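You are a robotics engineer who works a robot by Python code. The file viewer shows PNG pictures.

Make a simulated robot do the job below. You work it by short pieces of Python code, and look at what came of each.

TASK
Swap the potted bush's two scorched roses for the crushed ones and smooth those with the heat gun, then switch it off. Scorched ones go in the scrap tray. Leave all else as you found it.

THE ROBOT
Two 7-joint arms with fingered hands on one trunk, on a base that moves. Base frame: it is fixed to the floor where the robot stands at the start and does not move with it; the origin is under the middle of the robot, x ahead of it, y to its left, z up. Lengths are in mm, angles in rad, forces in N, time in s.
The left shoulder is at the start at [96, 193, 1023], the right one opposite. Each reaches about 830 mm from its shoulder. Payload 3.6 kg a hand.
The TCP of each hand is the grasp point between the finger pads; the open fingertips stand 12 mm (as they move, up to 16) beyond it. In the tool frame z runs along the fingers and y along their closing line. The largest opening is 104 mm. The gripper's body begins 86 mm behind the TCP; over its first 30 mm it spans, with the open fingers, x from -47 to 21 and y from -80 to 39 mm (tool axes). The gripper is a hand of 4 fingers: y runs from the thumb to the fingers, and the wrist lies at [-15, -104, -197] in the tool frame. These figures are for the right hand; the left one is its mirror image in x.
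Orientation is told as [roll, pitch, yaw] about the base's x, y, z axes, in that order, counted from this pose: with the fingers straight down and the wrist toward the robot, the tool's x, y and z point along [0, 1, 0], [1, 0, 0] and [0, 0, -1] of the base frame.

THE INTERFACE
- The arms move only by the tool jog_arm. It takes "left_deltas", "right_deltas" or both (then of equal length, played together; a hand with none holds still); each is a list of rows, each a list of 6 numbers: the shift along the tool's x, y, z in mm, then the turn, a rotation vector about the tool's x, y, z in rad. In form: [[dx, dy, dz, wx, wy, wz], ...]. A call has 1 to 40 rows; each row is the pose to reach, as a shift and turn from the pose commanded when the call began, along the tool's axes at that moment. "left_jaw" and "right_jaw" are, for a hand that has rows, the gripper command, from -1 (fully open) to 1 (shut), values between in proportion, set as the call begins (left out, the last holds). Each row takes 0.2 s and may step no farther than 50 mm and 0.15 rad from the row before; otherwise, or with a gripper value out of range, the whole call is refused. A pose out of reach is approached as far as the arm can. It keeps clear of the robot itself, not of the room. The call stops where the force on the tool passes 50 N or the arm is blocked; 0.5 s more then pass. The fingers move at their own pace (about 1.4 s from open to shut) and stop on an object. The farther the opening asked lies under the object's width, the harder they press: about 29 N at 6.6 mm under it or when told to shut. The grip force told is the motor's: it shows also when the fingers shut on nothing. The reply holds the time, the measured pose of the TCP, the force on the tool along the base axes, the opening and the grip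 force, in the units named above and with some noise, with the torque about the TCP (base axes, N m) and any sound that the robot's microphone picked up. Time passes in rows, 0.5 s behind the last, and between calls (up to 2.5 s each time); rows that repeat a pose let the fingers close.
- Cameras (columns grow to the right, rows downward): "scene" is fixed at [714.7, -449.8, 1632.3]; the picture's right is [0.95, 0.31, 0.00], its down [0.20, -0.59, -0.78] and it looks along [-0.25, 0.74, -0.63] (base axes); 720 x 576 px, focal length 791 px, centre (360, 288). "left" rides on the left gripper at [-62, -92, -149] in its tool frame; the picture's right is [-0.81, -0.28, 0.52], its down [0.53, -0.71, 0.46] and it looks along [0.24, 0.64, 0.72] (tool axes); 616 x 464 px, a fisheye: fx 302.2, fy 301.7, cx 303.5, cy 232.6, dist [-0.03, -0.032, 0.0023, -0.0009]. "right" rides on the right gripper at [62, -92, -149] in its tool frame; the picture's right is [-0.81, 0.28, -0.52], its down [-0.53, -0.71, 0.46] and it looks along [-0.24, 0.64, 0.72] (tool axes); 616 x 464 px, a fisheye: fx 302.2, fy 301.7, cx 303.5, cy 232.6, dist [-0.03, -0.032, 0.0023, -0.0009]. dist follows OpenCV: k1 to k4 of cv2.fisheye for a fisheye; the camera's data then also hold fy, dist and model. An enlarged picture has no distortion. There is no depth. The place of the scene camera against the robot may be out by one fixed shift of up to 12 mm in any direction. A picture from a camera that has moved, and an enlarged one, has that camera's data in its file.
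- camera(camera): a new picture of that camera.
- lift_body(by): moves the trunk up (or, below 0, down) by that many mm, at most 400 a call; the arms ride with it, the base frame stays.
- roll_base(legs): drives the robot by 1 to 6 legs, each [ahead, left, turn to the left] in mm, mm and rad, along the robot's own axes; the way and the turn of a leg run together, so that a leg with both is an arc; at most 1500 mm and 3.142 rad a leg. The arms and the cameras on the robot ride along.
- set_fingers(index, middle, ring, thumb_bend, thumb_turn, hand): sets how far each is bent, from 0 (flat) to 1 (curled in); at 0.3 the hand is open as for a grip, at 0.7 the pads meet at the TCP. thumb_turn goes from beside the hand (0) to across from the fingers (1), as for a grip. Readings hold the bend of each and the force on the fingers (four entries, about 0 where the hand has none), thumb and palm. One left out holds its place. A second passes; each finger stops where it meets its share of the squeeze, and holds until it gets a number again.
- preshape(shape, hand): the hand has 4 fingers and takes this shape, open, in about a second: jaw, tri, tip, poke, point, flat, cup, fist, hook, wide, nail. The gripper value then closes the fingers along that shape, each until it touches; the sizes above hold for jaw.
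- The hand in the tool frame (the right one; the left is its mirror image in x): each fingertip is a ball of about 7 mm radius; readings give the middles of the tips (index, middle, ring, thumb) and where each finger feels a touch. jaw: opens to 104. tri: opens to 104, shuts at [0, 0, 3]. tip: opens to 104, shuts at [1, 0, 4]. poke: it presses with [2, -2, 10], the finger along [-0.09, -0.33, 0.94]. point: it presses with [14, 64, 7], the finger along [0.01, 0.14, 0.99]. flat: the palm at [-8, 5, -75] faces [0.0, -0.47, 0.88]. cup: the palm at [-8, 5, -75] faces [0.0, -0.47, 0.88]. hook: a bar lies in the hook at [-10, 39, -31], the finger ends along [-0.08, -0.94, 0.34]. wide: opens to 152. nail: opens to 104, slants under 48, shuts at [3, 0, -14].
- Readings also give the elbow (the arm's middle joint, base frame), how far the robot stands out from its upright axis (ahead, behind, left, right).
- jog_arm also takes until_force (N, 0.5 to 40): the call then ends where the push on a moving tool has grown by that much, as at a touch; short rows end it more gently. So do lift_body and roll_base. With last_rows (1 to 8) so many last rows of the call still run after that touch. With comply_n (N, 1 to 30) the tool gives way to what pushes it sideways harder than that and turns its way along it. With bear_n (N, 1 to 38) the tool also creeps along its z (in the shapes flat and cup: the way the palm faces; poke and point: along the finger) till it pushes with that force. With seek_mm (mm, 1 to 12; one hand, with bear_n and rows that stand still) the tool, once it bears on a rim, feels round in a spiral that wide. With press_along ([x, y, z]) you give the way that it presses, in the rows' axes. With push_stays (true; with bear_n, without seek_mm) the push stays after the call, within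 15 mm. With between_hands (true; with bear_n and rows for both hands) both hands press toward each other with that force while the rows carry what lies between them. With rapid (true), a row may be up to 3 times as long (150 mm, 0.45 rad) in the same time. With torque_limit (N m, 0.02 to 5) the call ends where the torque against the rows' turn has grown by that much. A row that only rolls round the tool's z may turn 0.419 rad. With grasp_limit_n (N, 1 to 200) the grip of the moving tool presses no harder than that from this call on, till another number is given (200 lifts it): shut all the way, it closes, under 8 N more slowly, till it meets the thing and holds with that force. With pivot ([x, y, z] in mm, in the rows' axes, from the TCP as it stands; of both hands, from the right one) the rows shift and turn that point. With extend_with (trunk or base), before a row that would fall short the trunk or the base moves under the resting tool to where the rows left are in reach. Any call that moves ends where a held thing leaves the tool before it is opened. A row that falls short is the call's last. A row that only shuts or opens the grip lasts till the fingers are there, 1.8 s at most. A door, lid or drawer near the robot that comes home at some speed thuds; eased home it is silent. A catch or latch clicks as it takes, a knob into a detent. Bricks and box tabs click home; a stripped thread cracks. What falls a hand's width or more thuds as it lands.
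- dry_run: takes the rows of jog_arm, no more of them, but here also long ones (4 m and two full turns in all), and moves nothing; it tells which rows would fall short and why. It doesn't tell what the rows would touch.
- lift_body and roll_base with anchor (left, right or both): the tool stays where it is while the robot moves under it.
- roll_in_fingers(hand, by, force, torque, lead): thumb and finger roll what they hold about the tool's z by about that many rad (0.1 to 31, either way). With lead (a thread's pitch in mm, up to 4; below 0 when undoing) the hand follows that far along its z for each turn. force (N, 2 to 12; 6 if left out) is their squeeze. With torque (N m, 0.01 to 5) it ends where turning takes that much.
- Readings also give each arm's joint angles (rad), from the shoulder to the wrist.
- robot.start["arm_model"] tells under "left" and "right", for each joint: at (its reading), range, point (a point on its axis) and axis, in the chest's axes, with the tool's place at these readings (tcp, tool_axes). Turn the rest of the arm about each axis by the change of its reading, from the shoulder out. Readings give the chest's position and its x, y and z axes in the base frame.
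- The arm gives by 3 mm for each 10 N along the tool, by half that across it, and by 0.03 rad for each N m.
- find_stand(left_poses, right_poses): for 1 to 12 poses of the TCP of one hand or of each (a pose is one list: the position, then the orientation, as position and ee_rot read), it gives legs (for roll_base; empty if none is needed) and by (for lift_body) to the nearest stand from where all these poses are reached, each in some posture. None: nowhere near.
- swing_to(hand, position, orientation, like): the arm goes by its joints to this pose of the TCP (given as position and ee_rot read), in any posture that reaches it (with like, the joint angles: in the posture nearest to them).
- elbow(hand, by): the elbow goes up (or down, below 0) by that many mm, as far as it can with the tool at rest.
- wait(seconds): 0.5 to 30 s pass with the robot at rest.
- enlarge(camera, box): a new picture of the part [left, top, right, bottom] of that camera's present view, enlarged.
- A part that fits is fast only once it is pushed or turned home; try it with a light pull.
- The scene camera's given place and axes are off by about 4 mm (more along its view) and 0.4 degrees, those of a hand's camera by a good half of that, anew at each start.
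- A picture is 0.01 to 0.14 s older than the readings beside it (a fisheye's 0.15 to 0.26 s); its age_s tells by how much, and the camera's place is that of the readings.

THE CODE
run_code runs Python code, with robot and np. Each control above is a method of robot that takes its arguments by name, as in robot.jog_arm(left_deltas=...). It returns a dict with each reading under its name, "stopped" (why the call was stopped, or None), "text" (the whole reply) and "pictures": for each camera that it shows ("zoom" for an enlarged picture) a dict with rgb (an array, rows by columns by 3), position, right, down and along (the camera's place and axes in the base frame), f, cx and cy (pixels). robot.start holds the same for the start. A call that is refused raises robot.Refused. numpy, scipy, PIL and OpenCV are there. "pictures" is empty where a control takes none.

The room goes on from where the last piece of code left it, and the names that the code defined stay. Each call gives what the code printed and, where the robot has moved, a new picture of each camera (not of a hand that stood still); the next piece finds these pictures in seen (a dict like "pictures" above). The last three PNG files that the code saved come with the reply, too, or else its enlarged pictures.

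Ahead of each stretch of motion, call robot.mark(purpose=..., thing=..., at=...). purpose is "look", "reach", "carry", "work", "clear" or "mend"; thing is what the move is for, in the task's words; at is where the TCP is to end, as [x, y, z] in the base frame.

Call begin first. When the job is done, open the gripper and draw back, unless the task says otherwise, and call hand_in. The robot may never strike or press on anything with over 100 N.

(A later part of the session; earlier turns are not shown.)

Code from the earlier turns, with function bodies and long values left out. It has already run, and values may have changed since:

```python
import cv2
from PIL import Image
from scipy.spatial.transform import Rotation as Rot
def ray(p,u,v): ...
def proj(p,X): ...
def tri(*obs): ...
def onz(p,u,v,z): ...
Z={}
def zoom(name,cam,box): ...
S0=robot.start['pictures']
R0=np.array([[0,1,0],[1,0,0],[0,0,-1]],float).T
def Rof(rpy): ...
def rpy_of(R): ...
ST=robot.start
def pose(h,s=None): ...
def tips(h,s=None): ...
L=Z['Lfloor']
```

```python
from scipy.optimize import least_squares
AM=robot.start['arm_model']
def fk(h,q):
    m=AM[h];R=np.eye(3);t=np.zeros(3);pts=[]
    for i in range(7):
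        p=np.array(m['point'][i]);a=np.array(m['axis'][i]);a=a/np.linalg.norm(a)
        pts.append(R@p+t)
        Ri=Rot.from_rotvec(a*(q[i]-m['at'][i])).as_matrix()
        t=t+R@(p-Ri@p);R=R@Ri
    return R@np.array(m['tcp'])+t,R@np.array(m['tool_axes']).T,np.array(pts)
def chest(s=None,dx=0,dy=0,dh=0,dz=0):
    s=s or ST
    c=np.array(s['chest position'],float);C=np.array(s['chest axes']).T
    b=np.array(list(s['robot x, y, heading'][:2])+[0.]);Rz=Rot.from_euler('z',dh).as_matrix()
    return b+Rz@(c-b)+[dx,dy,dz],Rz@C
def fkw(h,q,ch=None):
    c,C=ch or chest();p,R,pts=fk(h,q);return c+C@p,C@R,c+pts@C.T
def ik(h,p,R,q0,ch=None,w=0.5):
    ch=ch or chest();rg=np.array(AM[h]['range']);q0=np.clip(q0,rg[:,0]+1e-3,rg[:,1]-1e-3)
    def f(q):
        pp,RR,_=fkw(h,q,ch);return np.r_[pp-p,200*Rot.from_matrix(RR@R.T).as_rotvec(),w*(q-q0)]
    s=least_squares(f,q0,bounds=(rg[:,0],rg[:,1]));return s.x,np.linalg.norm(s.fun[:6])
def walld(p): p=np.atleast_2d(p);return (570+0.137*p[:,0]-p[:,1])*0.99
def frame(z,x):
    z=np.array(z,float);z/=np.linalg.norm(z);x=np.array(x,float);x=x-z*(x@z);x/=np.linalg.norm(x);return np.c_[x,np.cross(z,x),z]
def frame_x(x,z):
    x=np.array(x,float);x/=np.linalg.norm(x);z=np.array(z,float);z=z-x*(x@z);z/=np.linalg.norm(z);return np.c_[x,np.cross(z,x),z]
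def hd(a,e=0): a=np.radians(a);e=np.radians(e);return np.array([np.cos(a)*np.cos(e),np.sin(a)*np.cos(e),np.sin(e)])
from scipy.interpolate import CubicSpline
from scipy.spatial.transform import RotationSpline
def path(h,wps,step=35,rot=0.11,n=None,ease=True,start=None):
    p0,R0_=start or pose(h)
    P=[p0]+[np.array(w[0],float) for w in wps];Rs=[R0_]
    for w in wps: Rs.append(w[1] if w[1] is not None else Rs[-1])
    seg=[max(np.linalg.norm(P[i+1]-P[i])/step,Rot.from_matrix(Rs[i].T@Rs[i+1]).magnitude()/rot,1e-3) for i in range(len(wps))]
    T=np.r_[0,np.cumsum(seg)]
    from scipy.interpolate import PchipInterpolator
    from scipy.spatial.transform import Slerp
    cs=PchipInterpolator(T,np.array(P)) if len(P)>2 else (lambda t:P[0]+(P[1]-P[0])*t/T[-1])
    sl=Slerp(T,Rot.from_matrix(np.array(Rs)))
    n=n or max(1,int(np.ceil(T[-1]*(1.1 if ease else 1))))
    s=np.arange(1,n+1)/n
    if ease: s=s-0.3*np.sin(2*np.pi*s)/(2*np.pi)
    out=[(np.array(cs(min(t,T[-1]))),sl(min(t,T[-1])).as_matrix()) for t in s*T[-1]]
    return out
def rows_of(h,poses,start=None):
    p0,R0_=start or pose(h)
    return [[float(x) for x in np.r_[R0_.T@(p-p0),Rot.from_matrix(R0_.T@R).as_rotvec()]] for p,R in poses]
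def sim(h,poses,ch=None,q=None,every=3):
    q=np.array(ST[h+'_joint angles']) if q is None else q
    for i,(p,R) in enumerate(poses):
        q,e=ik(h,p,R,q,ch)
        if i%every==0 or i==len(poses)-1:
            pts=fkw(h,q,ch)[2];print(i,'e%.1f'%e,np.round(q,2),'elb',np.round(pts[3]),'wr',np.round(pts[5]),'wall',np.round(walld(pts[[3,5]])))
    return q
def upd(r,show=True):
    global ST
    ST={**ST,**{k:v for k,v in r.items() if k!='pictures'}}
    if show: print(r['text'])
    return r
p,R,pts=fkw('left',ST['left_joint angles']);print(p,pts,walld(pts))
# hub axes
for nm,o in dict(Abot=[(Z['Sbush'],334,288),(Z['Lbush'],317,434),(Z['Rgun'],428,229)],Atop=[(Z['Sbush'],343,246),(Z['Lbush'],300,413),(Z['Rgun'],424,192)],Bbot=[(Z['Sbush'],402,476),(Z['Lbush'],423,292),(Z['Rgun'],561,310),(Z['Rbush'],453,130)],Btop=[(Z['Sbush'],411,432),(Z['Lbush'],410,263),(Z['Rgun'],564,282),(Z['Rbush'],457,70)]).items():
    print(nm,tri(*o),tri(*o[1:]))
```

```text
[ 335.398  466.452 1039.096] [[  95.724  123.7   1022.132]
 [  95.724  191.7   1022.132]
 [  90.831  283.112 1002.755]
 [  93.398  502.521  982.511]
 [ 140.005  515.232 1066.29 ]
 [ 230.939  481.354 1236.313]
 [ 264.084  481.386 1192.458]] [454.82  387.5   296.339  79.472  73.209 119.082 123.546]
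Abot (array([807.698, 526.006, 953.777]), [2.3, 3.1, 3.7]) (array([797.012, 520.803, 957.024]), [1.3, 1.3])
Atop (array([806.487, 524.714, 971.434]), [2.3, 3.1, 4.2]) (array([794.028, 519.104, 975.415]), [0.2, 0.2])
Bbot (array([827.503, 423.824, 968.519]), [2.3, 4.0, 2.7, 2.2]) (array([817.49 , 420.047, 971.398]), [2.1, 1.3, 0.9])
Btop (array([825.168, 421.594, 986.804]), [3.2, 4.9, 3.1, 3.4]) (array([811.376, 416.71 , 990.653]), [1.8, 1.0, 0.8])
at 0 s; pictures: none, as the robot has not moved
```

```python
CAL={'scene':np.zeros(6),'left':np.zeros(6),'right':np.zeros(6)}
def camname(n): return {'S':'scene','L':'left','R':'right'}[n[0]]
def adj(p,c):
    B=np.c_[p['right'],p['down'],p['along']];U,_,Vt=np.linalg.svd(B);B=U@Vt
    B2=B@Rot.from_rotvec(c[3:]).as_matrix();q=dict(p)
    q['position']=np.array(p['position'])+B@c[:3];q['right'],q['down'],q['along']=B2.T;return q
def C(n): return adj(Z[n],CAL[camname(n)])
def T(*obs): return tri(*[(C(n),u,v) for n,u,v in obs])
PT=dict(O=[('Sgun',112,222),('Lgun',348,445),('Rgun',19,464)],I=[('Sgun',140,222),('Lgun',328,415),('Rgun',43,454)],
 Abot=[('Sbush',334,288),('Lbush',317,434),('Rgun',428,229)],Atop=[('Sbush',343,246),('Lbush',300,413),('Rgun',424,192)],
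 Bbot=[('Sbush',402,476),('Lbush',423,292),('Rgun',561,310),('Rbush',453,130)],Btop=[('Sbush',411,432),('Lbush',410,263),('Rgun',564,282),('Rbush',457,70)],
 FL=[('Rtray',150,392),('Lall',172,527),('Stray',88,322)],BL=[('Rtray',277,55),('Lall',67,495),('Stray',622,402)],BR=[('Rtray',503,189),('Lall',130,438)])
tr=tips('right');tl=tips('left')
KN=[(tr[3],[('Shand',118,265),('Lall',435,408)]),(tr[2],[('Shand',532,465)]),(tr[0],[('Lall',251,398),('Rtray',402,357)]),(tl[3],[('ShandL',133,375)]),(tl[0],[('ShandL',522,457),('Lgun',237,265)])]
def bundle():
    names=list(PT);X0=np.array([T(*PT[k])[0] for k in names]+[k[0] for k in KN])
    def f(x):
        cal=dict(scene=x[:6],left=x[6:12],right=x[12:18]);X=x[18:].reshape(-1,3);res=[]
        cams={}
        for i,obs in enumerate([PT[k] for k in names]+[k[1] for k in KN]):
            for n,u,v in obs:
                if n not in cams: cams[n]=adj(Z[n],cal[camname(n)])
                o,d=ray(cams[n],u,v);w=X[i]-o;res+=list((w-d*(w@d))/(0.4+np.linalg.norm(w)*0.001))
        for j,k in enumerate(KN): res+=list((X[len(names)+j]-k[0])/1.2)
        res+=list(x[:3]/7)+list(x[3:6]/0.005)+list(x[6:9]/1.7)+list(x[9:12]/0.004)+list(x[12:15]/1.7)+list(x[15:18]/0.004)
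        return np.array(res)
    s=least_squares(f,np.r_[CAL['scene'],CAL['left'],CAL['right'],X0.ravel()],x_scale=np.r_[np.tile([1,1,1,.001,.001,.001],3),np.ones(X0.size)])
    CAL['scene'],CAL['left'],CAL['right']=s.x[:6],s.x[6:12],s.x[12:18];print(s.cost,{k:v*[1,1,1,1e3,1e3,1e3] for k,v in CAL.items()})
    for k in names: print(k,*T(*PT[k]))
bundle()
print('blue1',T(('Lbush',195,345),('Rgun',462,115)),'blue2',T(('Lbush',237,200),('Rgun',568,135),('Sbush',700,110)),'blue3 hub',T(('Lbush',384,185),('Rbush',606,95)))
print('scorA',T(('Lbush',272,385),('Rgun',420,155),('Sbush',365,180)),'scorB',T(('Lbush',385,235),('Rgun',565,248),('Sbush',440,360)))
for z in (770,780,790):
  print(z,onz(C('Lgun'),600,477,z),onz(C('Lgun'),410,610,z),onz(C('Sgun'),62,147,z),onz(C('Sgun'),2,450,z),onz(C('Stray'),2,190,z),onz(C('Rtray'),5,555,z))
```

```text
26.68272640066564 {'scene': array([-5.392, -4.743,  8.109,  0.245, -0.47 ,  3.156]), 'left': array([-1.31 ,  0.281,  1.887,  0.051, -4.879, -1.521]), 'right': array([ 2.174,  0.434, -3.214, -1.154, -2.718,  2.265])}
O [506.785 521.206 828.295] [0.5, 0.4, 0.7]
I [518.737 523.115 830.166] [0.3, 0.1, 0.2]
Abot [800.735 525.049 958.034] [0.2, 0.6, 0.7]
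Atop [799.554 523.746 975.509] [1.1, 0.3, 1.2]
Bbot [821.024 422.96  972.526] [0.7, 1.7, 0.8, 0.9]
Btop [818.76  420.726 990.629] [1.1, 0.9, 0.3, 0.7]
FL [573.545 136.054 828.336] [1.2, 1.5, 0.4]
BL [764.691 162.013 826.137] [0.4, 3.1, 2.7]
BR [779.284  41.841 829.333] [0.6, 0.6]
blue1 (array([ 893.463,  565.5  , 1013.302]), [1.4, 1.4]) blue2 (array([ 877.828,  477.906, 1059.047]), [5.3, 12.3, 8.4]) blue3 hub (array([ 922.648,  409.289, 1000.441]), [1.1, 1.1])
scorA (array([801.23 , 525.904, 995.449]), [1.5, 2.2, 0.9]) scorB (array([ 821.164,  424.137, 1010.087]), [0.9, 1.5, 1.3])
770 [486.911 466.407 770.   ] [479.993 540.818 770.   ] [454.139 640.969 770.   ] [484.927 425.612 770.   ] [512.    231.317 770.   ] [528.618 146.156 770.   ]
780 [481.096 464.973 780.   ] [474.344 537.603 780.   ] [457.072 628.383 780.   ] [487.503 415.527 780.   ] [514.261 223.488 780.   ] [524.254 146.44  780.   ]
790 [475.281 463.538 790.   ] [468.695 534.387 790.   ] [460.006 615.796 790.   ] [490.078 405.442 790.   ] [516.522 215.659 790.   ] [519.89  146.724 790.   ]
at 0 s; pictures: none, as the robot has not moved
```

```python
HA=np.array([800,524.4,967]);HB=np.array([820,422,981.5])
axA=np.array([-0.07,-0.03,1]);axA/=np.linalg.norm(axA)
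RA=frame_x(-axA,hd(5))
pre=HA-RA[:,2]*85
PL=path('left',[(pre,RA)],step=35,rot=0.12);print(len(PL))
q=sim('left',PL)
q=sim('left',path('left',[(HA,RA)],start=PL[-1]),q=q)
print(robot.dry_run(left_deltas=rows_of('left',PL+[(HA,RA)]))['text'])
PR=path('right',[([490,-270,990],Rof([0,-0.25,-0.6]))],n=len(PL))
sim('right',PR)
print(robot.dry_run(right_deltas=rows_of('right',PR))['text'])
def cam_at(h,p,R):
    s=1 if h=='right' else -1
    c=dict(S0[h]);p0,R00=pose(h,robot.start);M=R@R00.T
    c['position']=p+M@(S0[h]['position']-p0)
    for k in('right','down','along'):c[k]=M@S0[h][k]
    return c
c=cam_at('right',*PR[-1]);print([proj(c,x) for x in ([720,-430,790],[760,-290,780],[650,-600,790])])
```

```text
20
0 e0.0 [ 0.39  1.34  1.29  1.94  1.57 -1.93  0.22] elb [ 92. 502. 977.] wr [ 235.  488. 1228.] wall [ 80. 113.]
3 e0.0 [ 0.39  1.26  1.22  1.95  1.49 -1.71  0.36] elb [ 88. 497. 954.] wr [ 248.  500. 1195.] wall [ 84. 103.]
6 e0.0 [ 0.4   1.17  1.09  1.98  1.34 -1.4   0.58] elb [ 85. 489. 923.] wr [ 272.  505. 1143.] wall [ 92. 102.]
9 e0.0 [ 0.49  1.07  0.81  1.99  1.02 -1.04  0.97] elb [ 95. 475. 888.] wr [ 315.  492. 1076.] wall [107. 120.]
12 e0.0 [ 0.81  0.83  0.47  1.92  0.49 -0.89  1.36] elb [156. 430. 828.] wr [ 378.  462. 1010.] wall [159. 158.]
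15 e0.0 [ 1.07  0.49  0.38  1.75  0.04 -0.76  1.54] elb [234. 347. 788.] wr [448. 430. 964.] wall [252. 199.]
18 e0.0 [ 1.28  0.21  0.47  1.53 -0.35 -0.56  1.7 ] elb [296. 270. 794.] wr [510. 404. 936.] wall [338. 233.]
19 e0.0 [ 1.35  0.13  0.53  1.45 -0.49 -0.47  1.76] elb [316. 246. 806.] wr [530. 397. 929.] wall [364. 243.]
0 e0.0 [ 1.44  0.12  0.56  1.31 -0.57 -0.4   1.79] elb [334. 244. 825.] wr [554. 399. 931.] wall [368. 245.]
2 e0.0 [ 1.75  0.07  0.87  0.89 -1.02 -0.12  1.86] elb [382. 234. 902.] wr [614. 404. 935.] wall [384. 248.]
every row is in reach
left fingertips at the last pose, as now bent (base frame): [[797.0, 583.0, 974.0], [799.0, 584.0, 958.0], [796.0, 586.0, 940.0], [807.0, 466.0, 965.0]]
0 e0.0 [ 2.27  0.1  -1.2   1.88 -2.1   2.   -1.58] elb [ 408. -199. 1050.] wr [ 370.   70. 1152.] wall [816. 545.]
3 e0.0 [ 2.32  0.23 -1.23  1.98 -2.04  2.01 -1.5 ] elb [ 403. -237. 1065.] wr [ 365.   36. 1153.] wall [854. 578.]
6 e0.0 [ 2.38  0.39 -1.27  2.1  -1.98  2.01 -1.44] elb [ 389. -287. 1080.] wr [ 361.   -8. 1154.] wall [901. 621.]
9 e0.0 [ 2.44  0.59 -1.31  2.21 -1.96  2.01 -1.41] elb [ 363. -343. 1090.] wr [ 357.  -61. 1155.] wall [953. 673.]
12 e0.0 [ 2.47  0.78 -1.33  2.29 -1.98  2.01 -1.44] elb [ 328. -393. 1090.] wr [ 355. -112. 1155.] wall [998. 724.]
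15 e0.0 [ 2.48  0.94 -1.34  2.32 -2.02  2.   -1.49] elb [ 294. -429. 1083.] wr [ 356. -155. 1155.] wall [1028.  766.]
18 e0.0 [ 2.48  1.06 -1.34  2.32 -2.07  1.99 -1.55] elb [ 266. -451. 1076.] wr [ 357. -188. 1155.] wall [1047.  799.]
19 e0.0 [ 2.48  1.09 -1.34  2.32 -2.09  1.98 -1.57] elb [ 258. -457. 1073.] wr [ 358. -198. 1155.] wall [1051.  808.]
every row is in reach
right fingertips at the last pose, as now bent (base frame): [[540.0, -297.0, 1002.0], [531.0, -312.0, 1001.0], [521.0, -325.0, 1005.0], [443.0, -238.0, 974.0]]
[array([260.245, 231.131]), array([179.371, 205.527]), array([342.207, 268.555])]
at 0 s; pictures: scene
```

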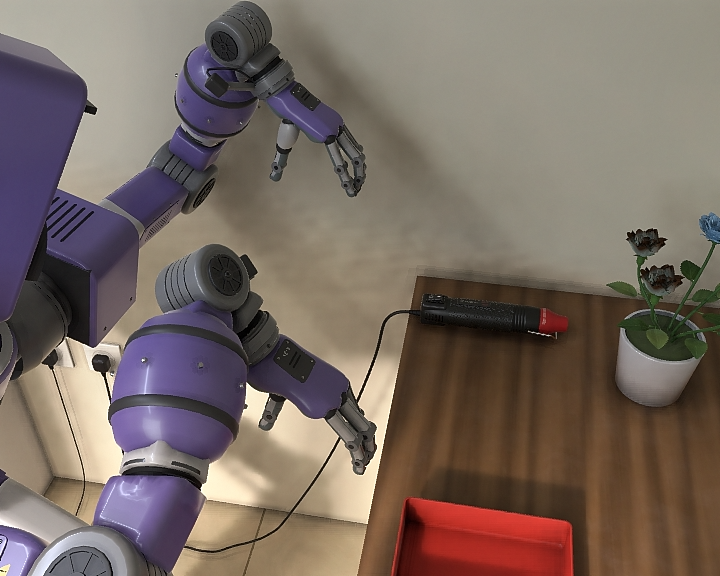

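```python
from scipy.spatial.transform import Slerp
def mid(Ra,Rb,t): return Slerp([0,1],Rot.from_matrix([Ra,Rb]))(t).as_matrix()
def jaw(mm): return float(np.clip(1-2*mm/104,-1,1))
def mark(p,t,at): robot.mark(purpose=p,thing=t,at=[float(x) for x in at])
PL=path('left',[([490,470,1020],mid(pose('left')[1],RA,0.42)),(pre,RA)],step=35,rot=0.12)
PR=path('right',[([490,-290,990],Rof([0,-0.25,-0.65]))],n=len(PL))
sim('left',PL,every=4)
mark('reach','scorched rose',pre)
r=upd(robot.preshape(shape='tip',hand='left'),False);print(ST['left_fingertips'],ST['left_bend'])
r=upd(robot.jog_arm(left_deltas=rows_of('left',PL),right_deltas=rows_of('right',PR),left_jaw=jaw(44)))
```

```text
0 e0.0 [ 0.39  1.34  1.3   1.95  1.58 -1.94  0.23] elb [ 93. 502. 978.] wr [ 234.  486. 1230.] wall [ 80. 115.]
4 e0.0 [ 0.39  1.25  1.2   1.98  1.46 -1.64  0.45] elb [ 88. 496. 949.] wr [ 251.  494. 1188.] wall [ 85. 109.]
8 e0.0 [ 0.42  1.13  0.95  2.06  1.15 -1.19  0.89] elb [ 88. 483. 908.] wr [ 293.  479. 1113.] wall [ 98. 129.]
12 e0.0 [ 0.79  0.89  0.44  1.99  0.46 -0.93  1.48] elb [149. 441. 840.] wr [ 374.  444. 1023.] wall [148. 175.]
16 e0.0 [ 1.11  0.45  0.32  1.71 -0.13 -0.74  1.72] elb [246. 336. 788.] wr [467. 413. 958.] wall [265. 219.]
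19 e0.0 [ 1.32  0.2   0.44  1.45 -0.53 -0.51  1.92] elb [306. 265. 801.] wr [530. 397. 929.] wall [343. 243.]
[[0.2, 57.8, 2.5], [9.2, -4.0, -42.6], [25.0, -6.8, -52.4], [0.1, -58.9, 1.9]] [0.31, 0.9, 0.93, 0.3, 0.97]
time_s: 5.4
left_position: [715.3, 519.0, 961.2]
left_ee_rot: [-1.645, -0.023, 1.66]
left_force: [0.5, 0.6, -0.1]
left_moment: [-0.02, 0.0, -0.01]
left_opening: 41.5
left_grasp_force: 0.2
left_shape: tip
left_bend: [0.53, 0.93, 0.95, 0.54, 1.0]
left_finger forces: [0.0, 0.0, 0.0, 0.0, 0.1, 0.0]
left_fingertips: [[0.3, 28.8, 4.1], [8.8, -3.6, -46.4], [25.1, -7.3, -55.6], [0.6, -30.1, 2.8]]
left_joint angles: [1.274, 0.286, 0.335, 1.447, -0.578, -0.567, 2.098]
left_elbow: [293.1, 288.5, 798.0]
right_position: [489.2, -290.8, 989.1]
right_ee_rot: [0.002, -0.248, -0.649]
right_force: [-0.1, 0.3, 0.1]
right_moment: [0.0, -0.03, 0.02]
right_opening: 103.4
right_grasp_force: 0.0
right_shape: jaw
right_bend: [0.3, 0.3, 0.3, 0.3, 0.97]
right_finger forces: [0.0, 0.0, 0.0, 0.0, 0.0, 0.0]
right_fingertips: [[6.3, 58.1, 2.3], [-10.7, 59.0, 3.8], [-28.5, 59.2, 0.0], [0.5, -59.4, 2.1]]
right_joint angles: [2.66, 1.147, -1.55, 2.307, -2.056, 1.906, -1.541]
right_elbow: [235.0, -464.8, 1089.4]
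left joints allow a turn about the tool's z of: [0.524, -3.491]
right joints allow a turn about the tool's z of: [0.524, -1.047]
trunk travel left (down, up): [-250.0, 286.0]
robot x, y, heading: [-0.4, -1.8, -0.0]
stands out: [732.0, 292.0, 567.0, 527.0]
chest position: [79.8, -0.9, 1033.6]
chest axes: [[0.801, 0.0, -0.5987], [-0.0001, 1.0, 0.0], [0.5987, 0.0001, 0.801]]
at 5 s; pictures: scene, right, left
```

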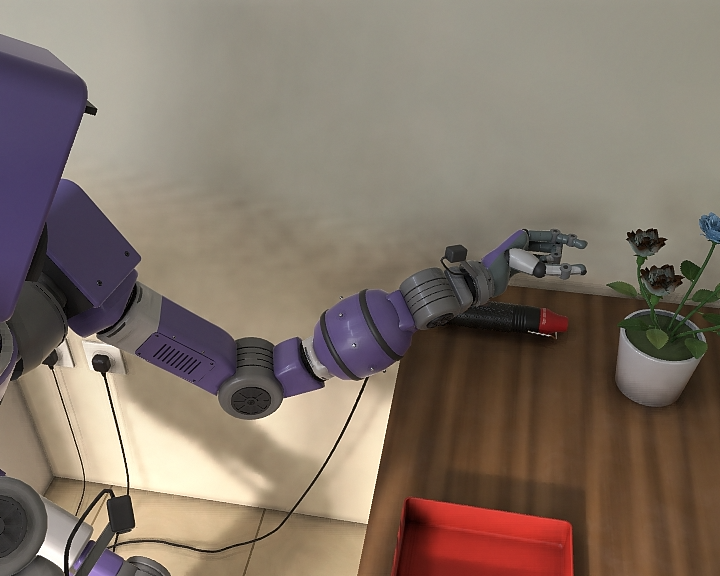

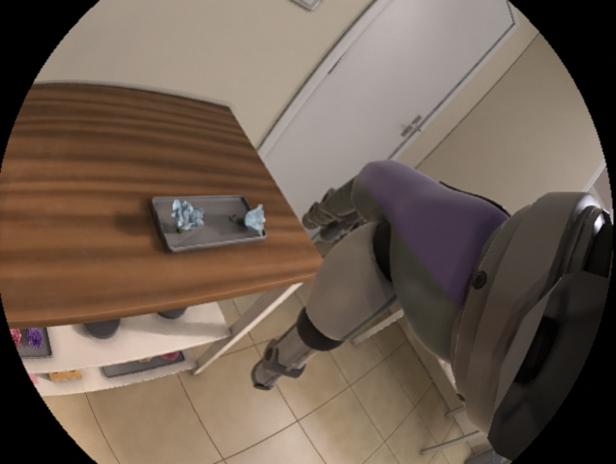

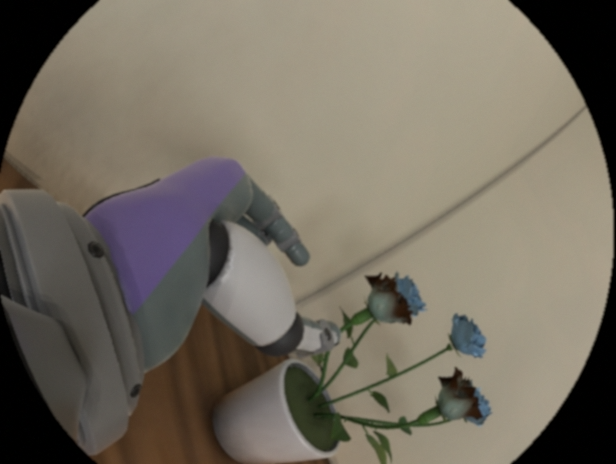

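```python
zoom('Rcr','right',[150,170,280,270])
zoom('LA1','left',[320,260,430,370])
zoom('LB1','left',[395,355,495,445])
zoom('Sh1','scene',[550,205,700,325])
for n in ('LA1','LB1','Sh1'): Image.fromarray(Z[n]['rgb']).save(n+'.png')
```

```text
at 5 s; pictures: LA1.png, LB1.png, Sh1.png
```

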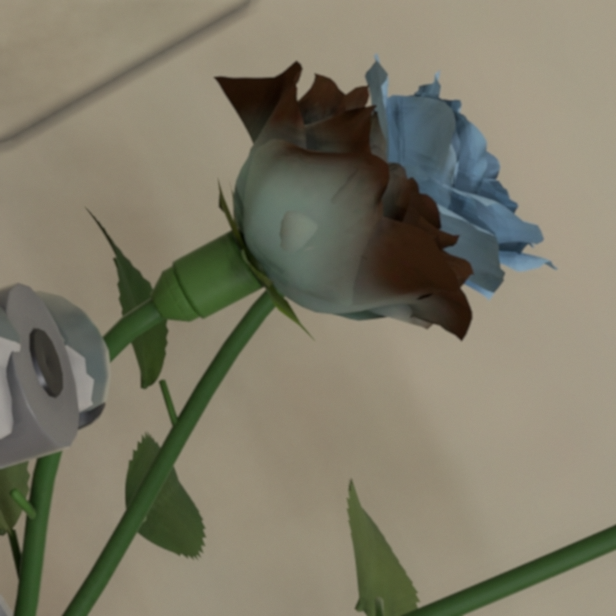

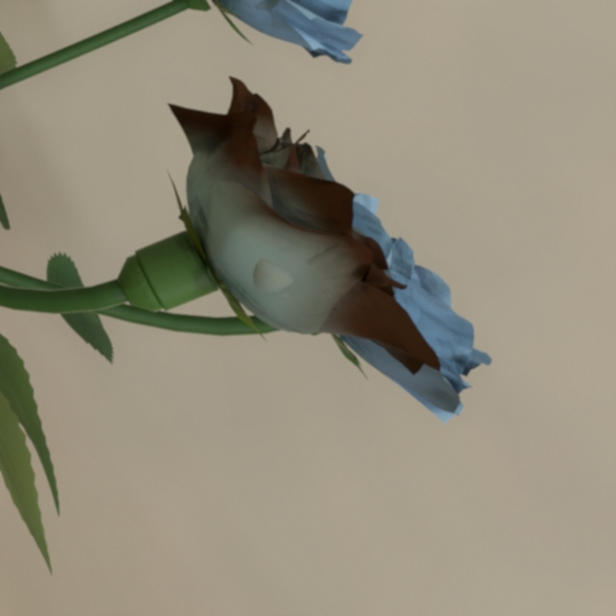

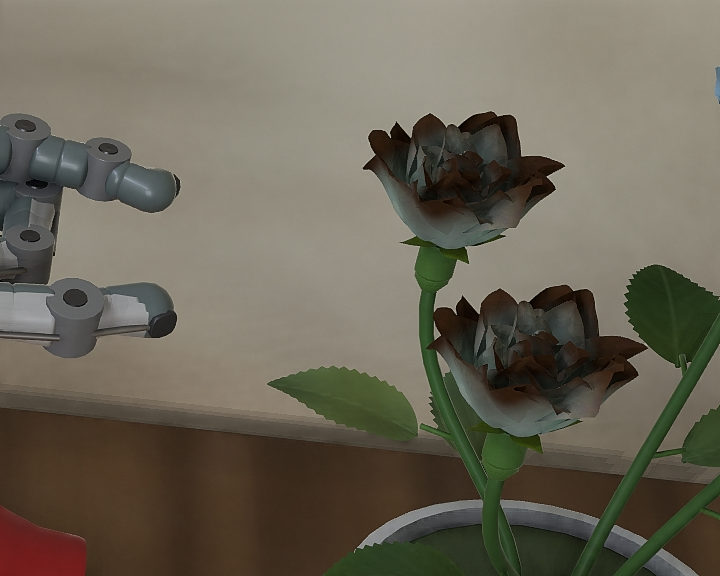

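```python
zoom('Rc1','right',[160,190,212,242])
zoom('Rc2','right',[222,193,274,245])
Image.fromarray(Z['Rcr']['rgb']).save('a.png');Image.fromarray(Z['Rc1']['rgb']).save('b.png');Image.fromarray(Z['Rc2']['rgb']).save('c.png')
```

```text
at 5 s; pictures: a.png, b.png, c.png
```

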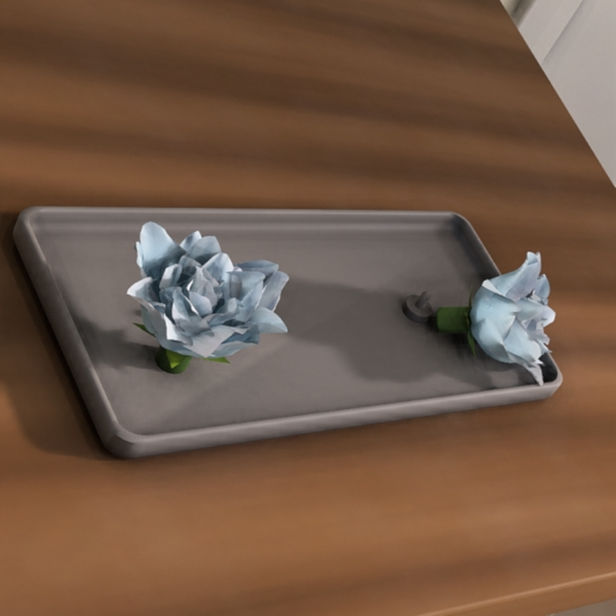

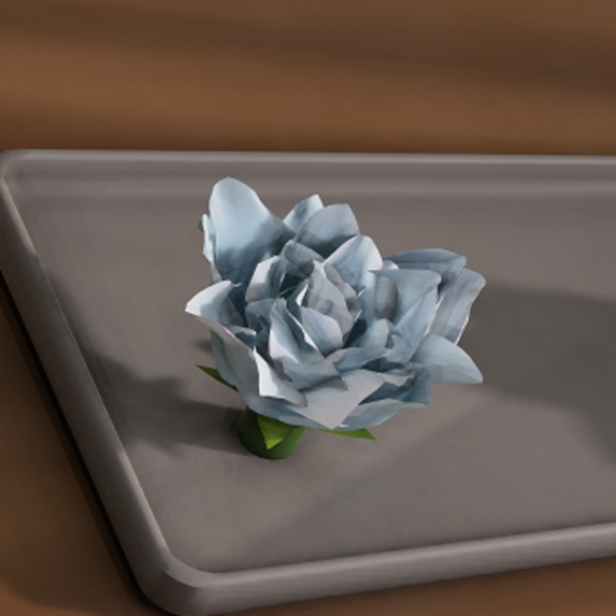

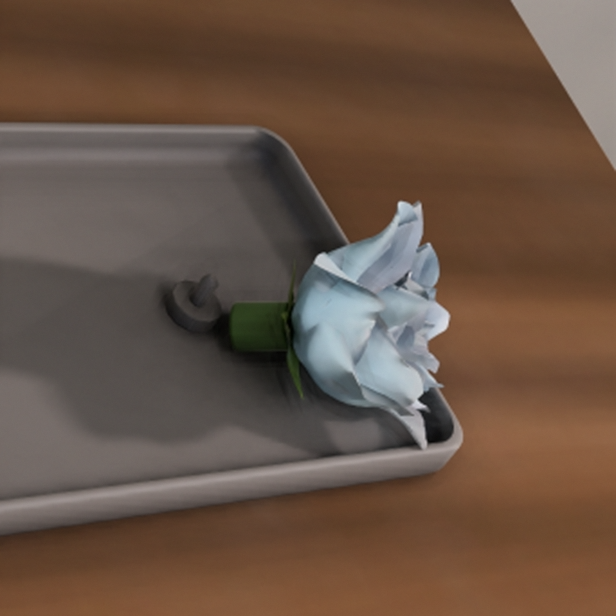

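```python
def zat(name,cam,X,half):
    p=robot.camera(camera=cam)['pictures'][cam];u,v=proj(adj(p,CAL[cam]),X)
    return zoom(name,cam,[u-half,v-half,u+half,v+half])
def show(n,pts=(),segs=(),grid=True,fn=None,scale=1,gain=1.0):
    im=np.clip(Z[n]['rgb'].astype(float)*gain,0,255).astype(np.uint8).copy();c=C(n)
    if scale!=1: im=cv2.resize(im,None,fx=scale,fy=scale,interpolation=cv2.INTER_CUBIC)
    for X in pts:
        u,v=proj(c,X)*scale;cv2.drawMarker(im,(int(round(u)),int(round(v))),(255,0,0),cv2.MARKER_CROSS,9,1)
    for sg in segs:
        uv=np.array([proj(c,X)*scale for X in sg]);cv2.polylines(im,[np.round(uv*16).astype(np.int32)],False,(255,255,0),1,cv2.LINE_AA,4)
    if grid:
        for k in range(0,720,50):
            kk=int(k*scale);cv2.line(im,(kk,0),(kk,6),(255,255,255),1);cv2.putText(im,str(k),(kk+2,16),0,0.33,(255,255,255),1);cv2.line(im,(0,kk),(6,kk),(255,255,255),1);cv2.putText(im,str(k),(8,kk+4),0,0.33,(255,255,255),1)
    Image.fromarray(im).save((fn or n)+'.png')
zat('SA2','scene',HA,18);zat('SB2','scene',HB,18);zat('LA2','left',HA,20)
for n in ('SA2','SB2','LA2'): show(n,gain=1.5);print(Z[n]['f'])
```

```text
12660.4
12660.4
2298.0
at 5 s; pictures: SA2.png, SB2.png, LA2.png
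```

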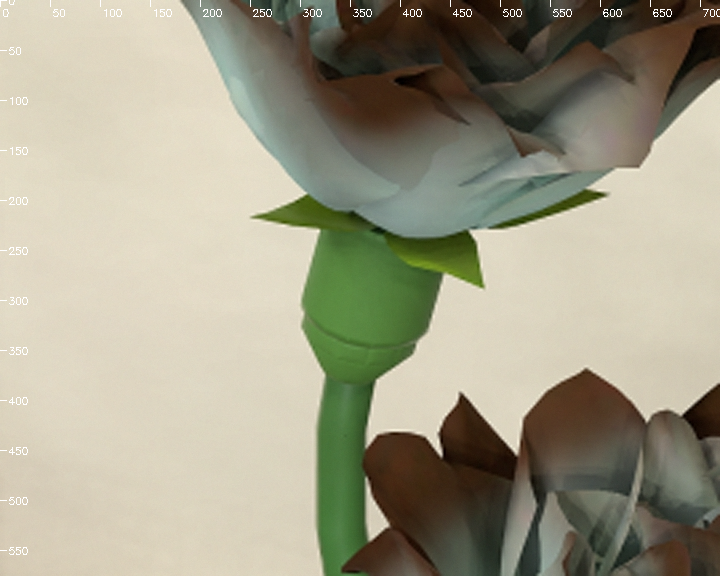

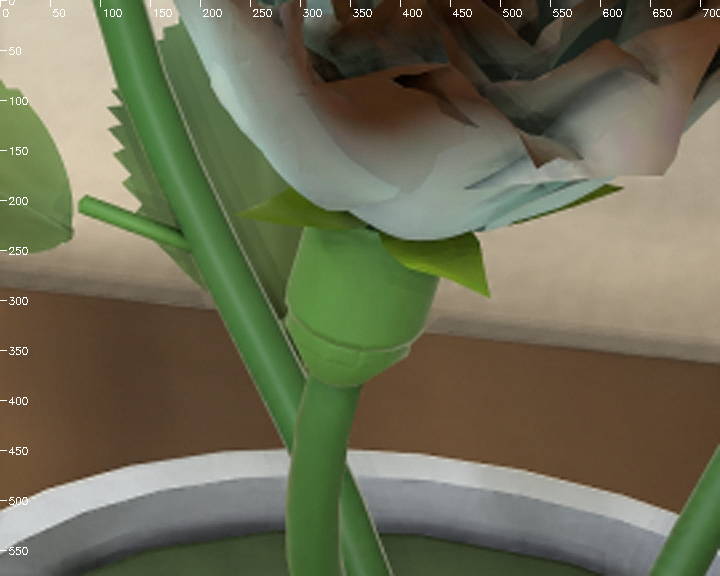

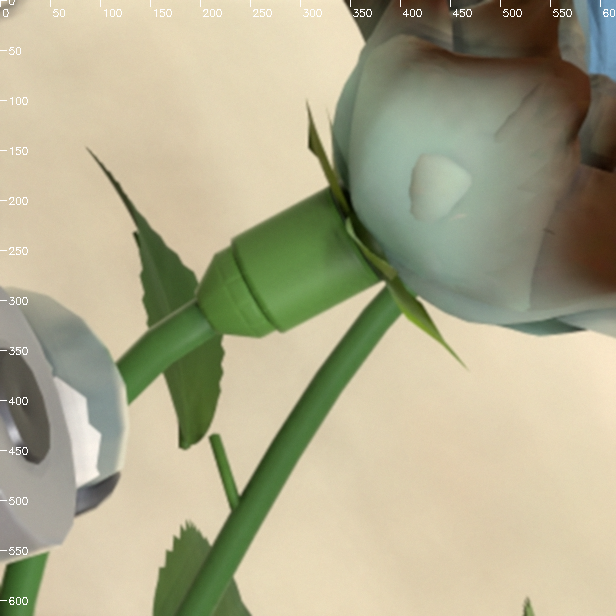

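```python
for k in ('Abot','Atop','Bbot','Btop'): PT.pop(k)
PT['Aseam']=[('SA2',365,308),('LA2',257,287),('Lbush',313,428),('Rgun',427,220)]
PT['Bseam']=[('SB2',354,309),('LB1',151,280),('Lbush',419,285),('Rbush',454,118)]
tl=tips('left')
print([proj(C('Sh1'),t) for t in tl])
KN+=[(tl[0],[('Sh1',155,190)]),(tl[3],[('Sh1',152,307)])]
bundle()
SA=T(*PT['Aseam'][:2])[0];SB=T(*PT['Bseam'][:2])[0];print(SA,SB)
def circ(c,a,r,n=24):
    a=np.array(a,float);a/=np.linalg.norm(a);u=np.cross(a,[0.3,0.5,0.8]);u/=np.linalg.norm(u);v=np.cross(a,u);t=np.linspace(0,2*np.pi,n+1)
    return np.array(c)+r*(np.outer(np.cos(t),u)+np.outer(np.sin(t),v))
UP=np.array([0,0,1.])
def hubm(s,a=UP,L=14): return [circ(s,a,6),circ(s+a*L,a,6),[s-a*8,s+a*55]]
show('LA2',segs=hubm(SA),gain=1.4);show('LB1',segs=hubm(SB),gain=1.4);show('Sh1',segs=hubm(SA)+hubm(SB),pts=tl,gain=1.4)
```

```text
[array([149.716, 183.094]), array([-28.563, 257.298]), array([-63.794, 305.234]), array([141.254, 301.945])]
27.017463091357712 {'scene': array([-4.188, -2.947, 11.1  ,  2.245, -2.05 ,  2.869]), 'left': array([-1.331,  1.095,  0.535, -0.935, -6.504, -3.277]), 'right': array([ 2.024,  0.719, -4.139,  1.314, -3.919,  0.608])}
O [505.423 522.214 828.565] [0.3, 0.2, 0.4]
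I [517.368 524.138 830.452] [0.1, 0.1, 0.1]
FL [572.994 136.93  828.894] [1.3, 1.4, 0.2]
BL [763.709 163.327 826.893] [0.7, 2.7, 2.0]
BR [779.044  43.362 830.084] [0.6, 0.6]
Aseam [798.631 526.248 963.497] [0.4, 0.6, 0.7, 0.3]
Bseam [819.064 424.506 978.283] [0.7, 0.6, 1.4, 1.6]
[798.666 526.635 963.174] [818.473 424.573 978.42 ]
at 5 s; pictures: LA2.png, LB1.png, Sh1.png
```

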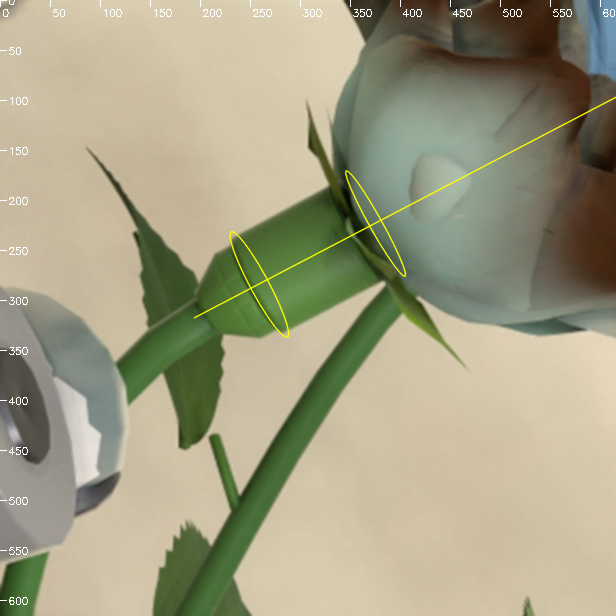

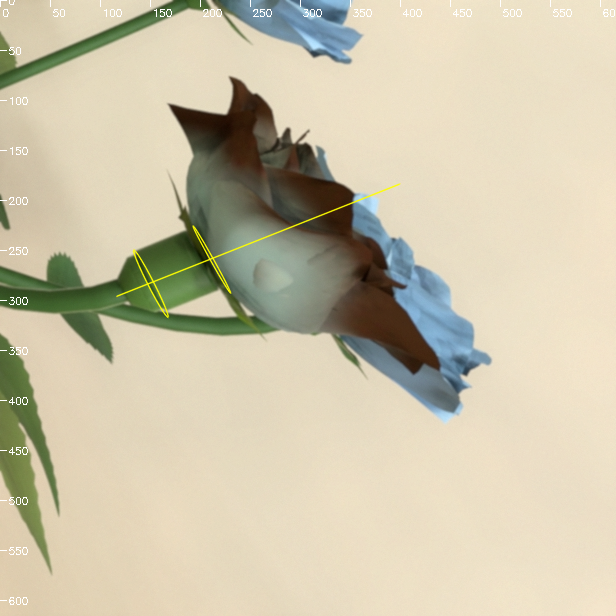

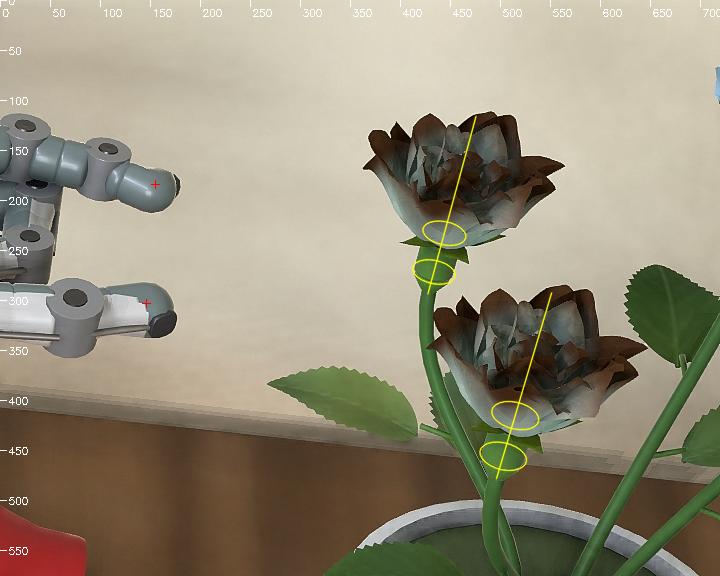

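```python
RA=frame_x(-UP,hd(5))
gA=SA+UP*5.3-RA[:,2]*3+RA[:,1]*0.3
mark('reach','scorched rose',gA)
P=path('left',[(gA-RA[:,2]*35,RA),(gA,RA)],step=18)
r=upd(robot.jog_arm(left_deltas=rows_of('left',P)),False)
print(ST['left_position'],gA,ST['left_force'],ST['left_finger forces'],r['stopped'])
zat('SA3','scene',SA+UP*8,40);zat('LA3','left',SA+UP*8,55)
show('SA3',pts=tips('left')[[0,3]],segs=hubm(SA),gain=1.3);show('LA3',pts=tips('left')[[0,3]],segs=hubm(SA),gain=1.3)
```

```text
[794.7, 525.3, 967.5] [795.651 526.672 968.474] [0.3, -0.4, -0.1] [0.0, 0.0, 0.0, 0.0, 0.0, 0.0] None
at 7 s; pictures: scene, left, SA3.png, LA3.png
```

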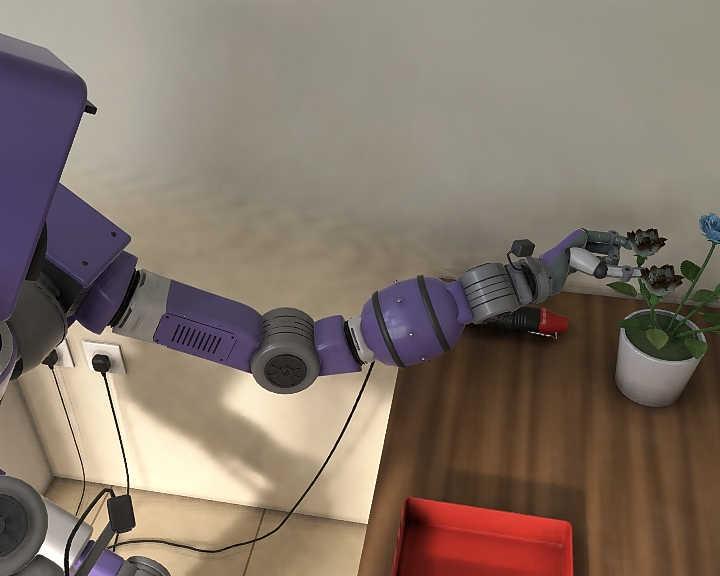

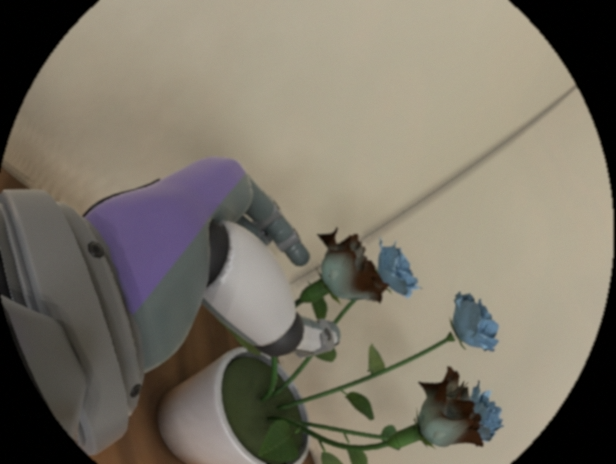

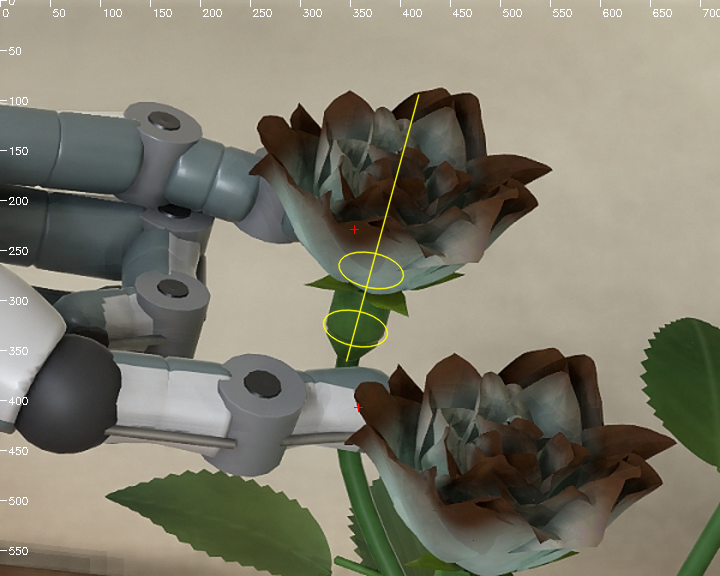

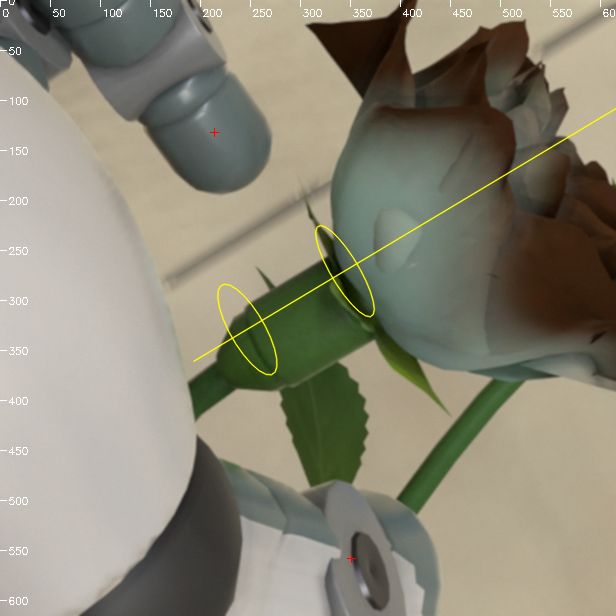

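```python
PT['Aseam'].append(('LA3',262,347))
zat('LB3','left',SB+UP*8,35);show('LB3',segs=hubm(SB),gain=1.3)
bundle()
def intool(h,X): p,R=pose(h);return R.T@(np.array(X)-p)
SA=T(*PT['Aseam'])[0];print(intool('left',SA),ST['left_fingertips'])
print(T(('LA2',257,287),('LA3',262,347)),T(('SA2',365,308),('LA3',262,347)))
print(Z['LA3']['position'],pose('left')[0]+pose('left')[1]@[-62,-92,-149],Z['LA2']['position'])
```

```text
Traceback (most recent call last):
  File "code19", line 3, in <module>
    zat('LB3','left',SB+UP*8,35);show('LB3',segs=hubm(SB),gain=1.3)
    ~~~^^^^^^^^^^^^^^^^^^^^^^^^^
  File "code16", line 4, in zat
    return zoom(name,cam,[u-half,v-half,u+half,v+half])
  File "code3", line 35, in zoom
    r=robot.enlarge(camera=cam,box=[int(b) for b in box]);Z[name]=r['pictures']['zoom'];return Z[name]
Refused: 465 is not a number from 0 to 464
at 7 s; pictures: none, as the robot has not moved
```

```python
def zat(name,cam,X,half):
    p=robot.camera(camera=cam)['pictures'][cam];u,v=proj(adj(p,CAL[cam]),X);H,W=p['rgb'].shape[:2]
    u=np.clip(u,half,W-half);v=np.clip(v,half,H-half)
    return zoom(name,cam,[u-half,v-half,u+half,v+half])
zat('LB3','left',SB+UP*8,35);show('LB3',segs=hubm(SB),gain=1.3)
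bundle()
def intool(h,X): p,R=pose(h);return R.T@(np.array(X)-p)
SA=T(*PT['Aseam'])[0];print(intool('left',SA),ST['left_fingertips'])
print(T(('LA2',257,287),('LA3',262,347)),T(('SA2',365,308),('LA3',262,347)))
print(Z['LA3']['position'],pose('left')[0]+pose('left')[1]@[-62,-92,-149],Z['LA2']['position'])
```

```text
30.38604051055959 {'scene': array([-4.523, -3.287,  9.587,  1.896, -1.431,  3.674]), 'left': array([-1.825,  0.392,  0.06 , -2.196, -6.164, -2.186]), 'right': array([ 2.135,  0.613, -3.946,  0.477, -3.795,  1.412])}
O [506.022 522.614 828.15 ] [0.3, 0.3, 0.5]
I [517.988 524.53  830.038] [0.1, 0.1, 0.0]
FL [573.22  136.66  828.578] [1.3, 1.5, 0.2]
BL [764.282 162.975 826.342] [0.7, 2.7, 2.1]
BR [779.851  42.671 829.237] [0.6, 0.6]
Aseam [799.909 526.312 963.143] [0.6, 1.2, 0.7, 0.3, 1.2]
Bseam [820.07  424.459 977.973] [0.7, 0.6, 1.4, 1.7]
[4.356 0.538 5.28 ] [[0.3, 28.8, 4.1], [8.8, -3.6, -46.4], [25.1, -7.3, -55.6], [0.6, -30.1, 2.8]]
(array([806.734, 530.257, 960.689]), [0.6, 0.6]) (array([799.467, 524.849, 964.068]), [0.6, 0.6])
[ 654.6  419.5 1029.9] [ 654.25   420.509 1029.158] [ 569.8  411.8 1007.8]
at 7 s; pictures: LB3.png
```

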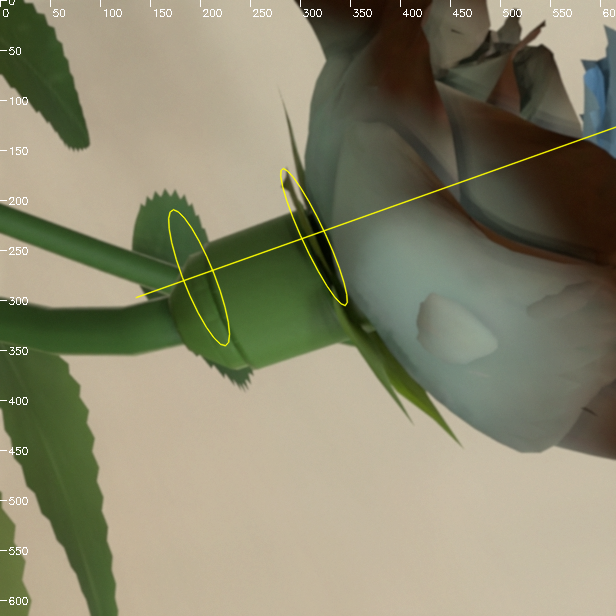

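```python
mark('reach','scorched rose',gA)
r=upd(robot.jog_arm(left_deltas=[[-1.3,-0.5,1.5,0,0,0]]*5,left_jaw=1,grasp_limit_n=14))
zat('SA4','scene',SA+UP*8,40);zat('LA4','left',SA+UP*8,55);zoom('Spot0','scene',[590,220,720,415])
show('SA4',gain=1.3);show('LA4',gain=1.3)
```

```text
time_s: 8.4
left_position: [795.5, 525.3, 969.2]
left_ee_rot: [-1.57, -0.005, 1.657]
left_force: [0.5, 1.7, 0.3]
left_mean force: [-0.11, 0.01, 0.14]
left_moment: [0.0, 0.0, 0.01]
left_opening: 1.2
left_grasp_force: 12.3
left_shape: tip
left_bend: [0.64, 0.93, 0.95, 0.67, 1.0]
left_finger forces: [2.5, 0.0, 0.0, 0.0, 1.5, 0.1]
left_fingertips: [[-0.5, 9.5, 5.3], [8.8, -3.6, -46.4], [25.1, -7.3, -55.6], [-0.6, -13.2, 3.1]]
left_touch: [[-2.8, 3.9, 3.3], -, -, [-0.2, -7.7, 2.9]]
left_joint angles: [1.599, 0.29, 0.291, 0.963, -0.789, -0.476, 2.213]
left_elbow: [354.8, 291.0, 874.4]
right_position: [489.1, -290.6, 989.2]
right_ee_rot: [0.002, -0.251, -0.65]
right_force: [0.1, -0.2, -0.3]
right_mean force: [-0.16, 0.1, 0.13]
right_moment: [0.0, 0.0, 0.01]
right_opening: 103.4
right_grasp_force: 0.1
right_shape: jaw
right_bend: [0.3, 0.3, 0.3, 0.3, 0.97]
right_finger forces: [0.0, 0.0, 0.1, 0.0, 0.1, 0.1]
right_fingertips: [[6.3, 58.1, 2.3], [-10.7, 59.0, 3.8], [-28.5, 59.2, 0.0], [0.5, -59.4, 2.1]]
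right_joint angles: [2.658, 1.147, -1.552, 2.309, -2.059, 1.906, -1.539]
right_elbow: [235.0, -464.8, 1089.4]
left joints allow a turn about the tool's z of: [0.349, -1.745]
trunk travel left (down, up): [-250.0, 286.0]
robot x, y, heading: [-0.4, -1.8, -0.0]
stands out: [812.0, 292.0, 565.0, 527.0]
chest position: [79.6, -0.9, 1034.3]
chest axes: [[0.8014, 0.0, -0.5982], [-0.0001, 1.0, 0.0], [0.5982, 0.0001, 0.8014]]
at 8 s; pictures: scene, left, SA4.png, LA4.png
```

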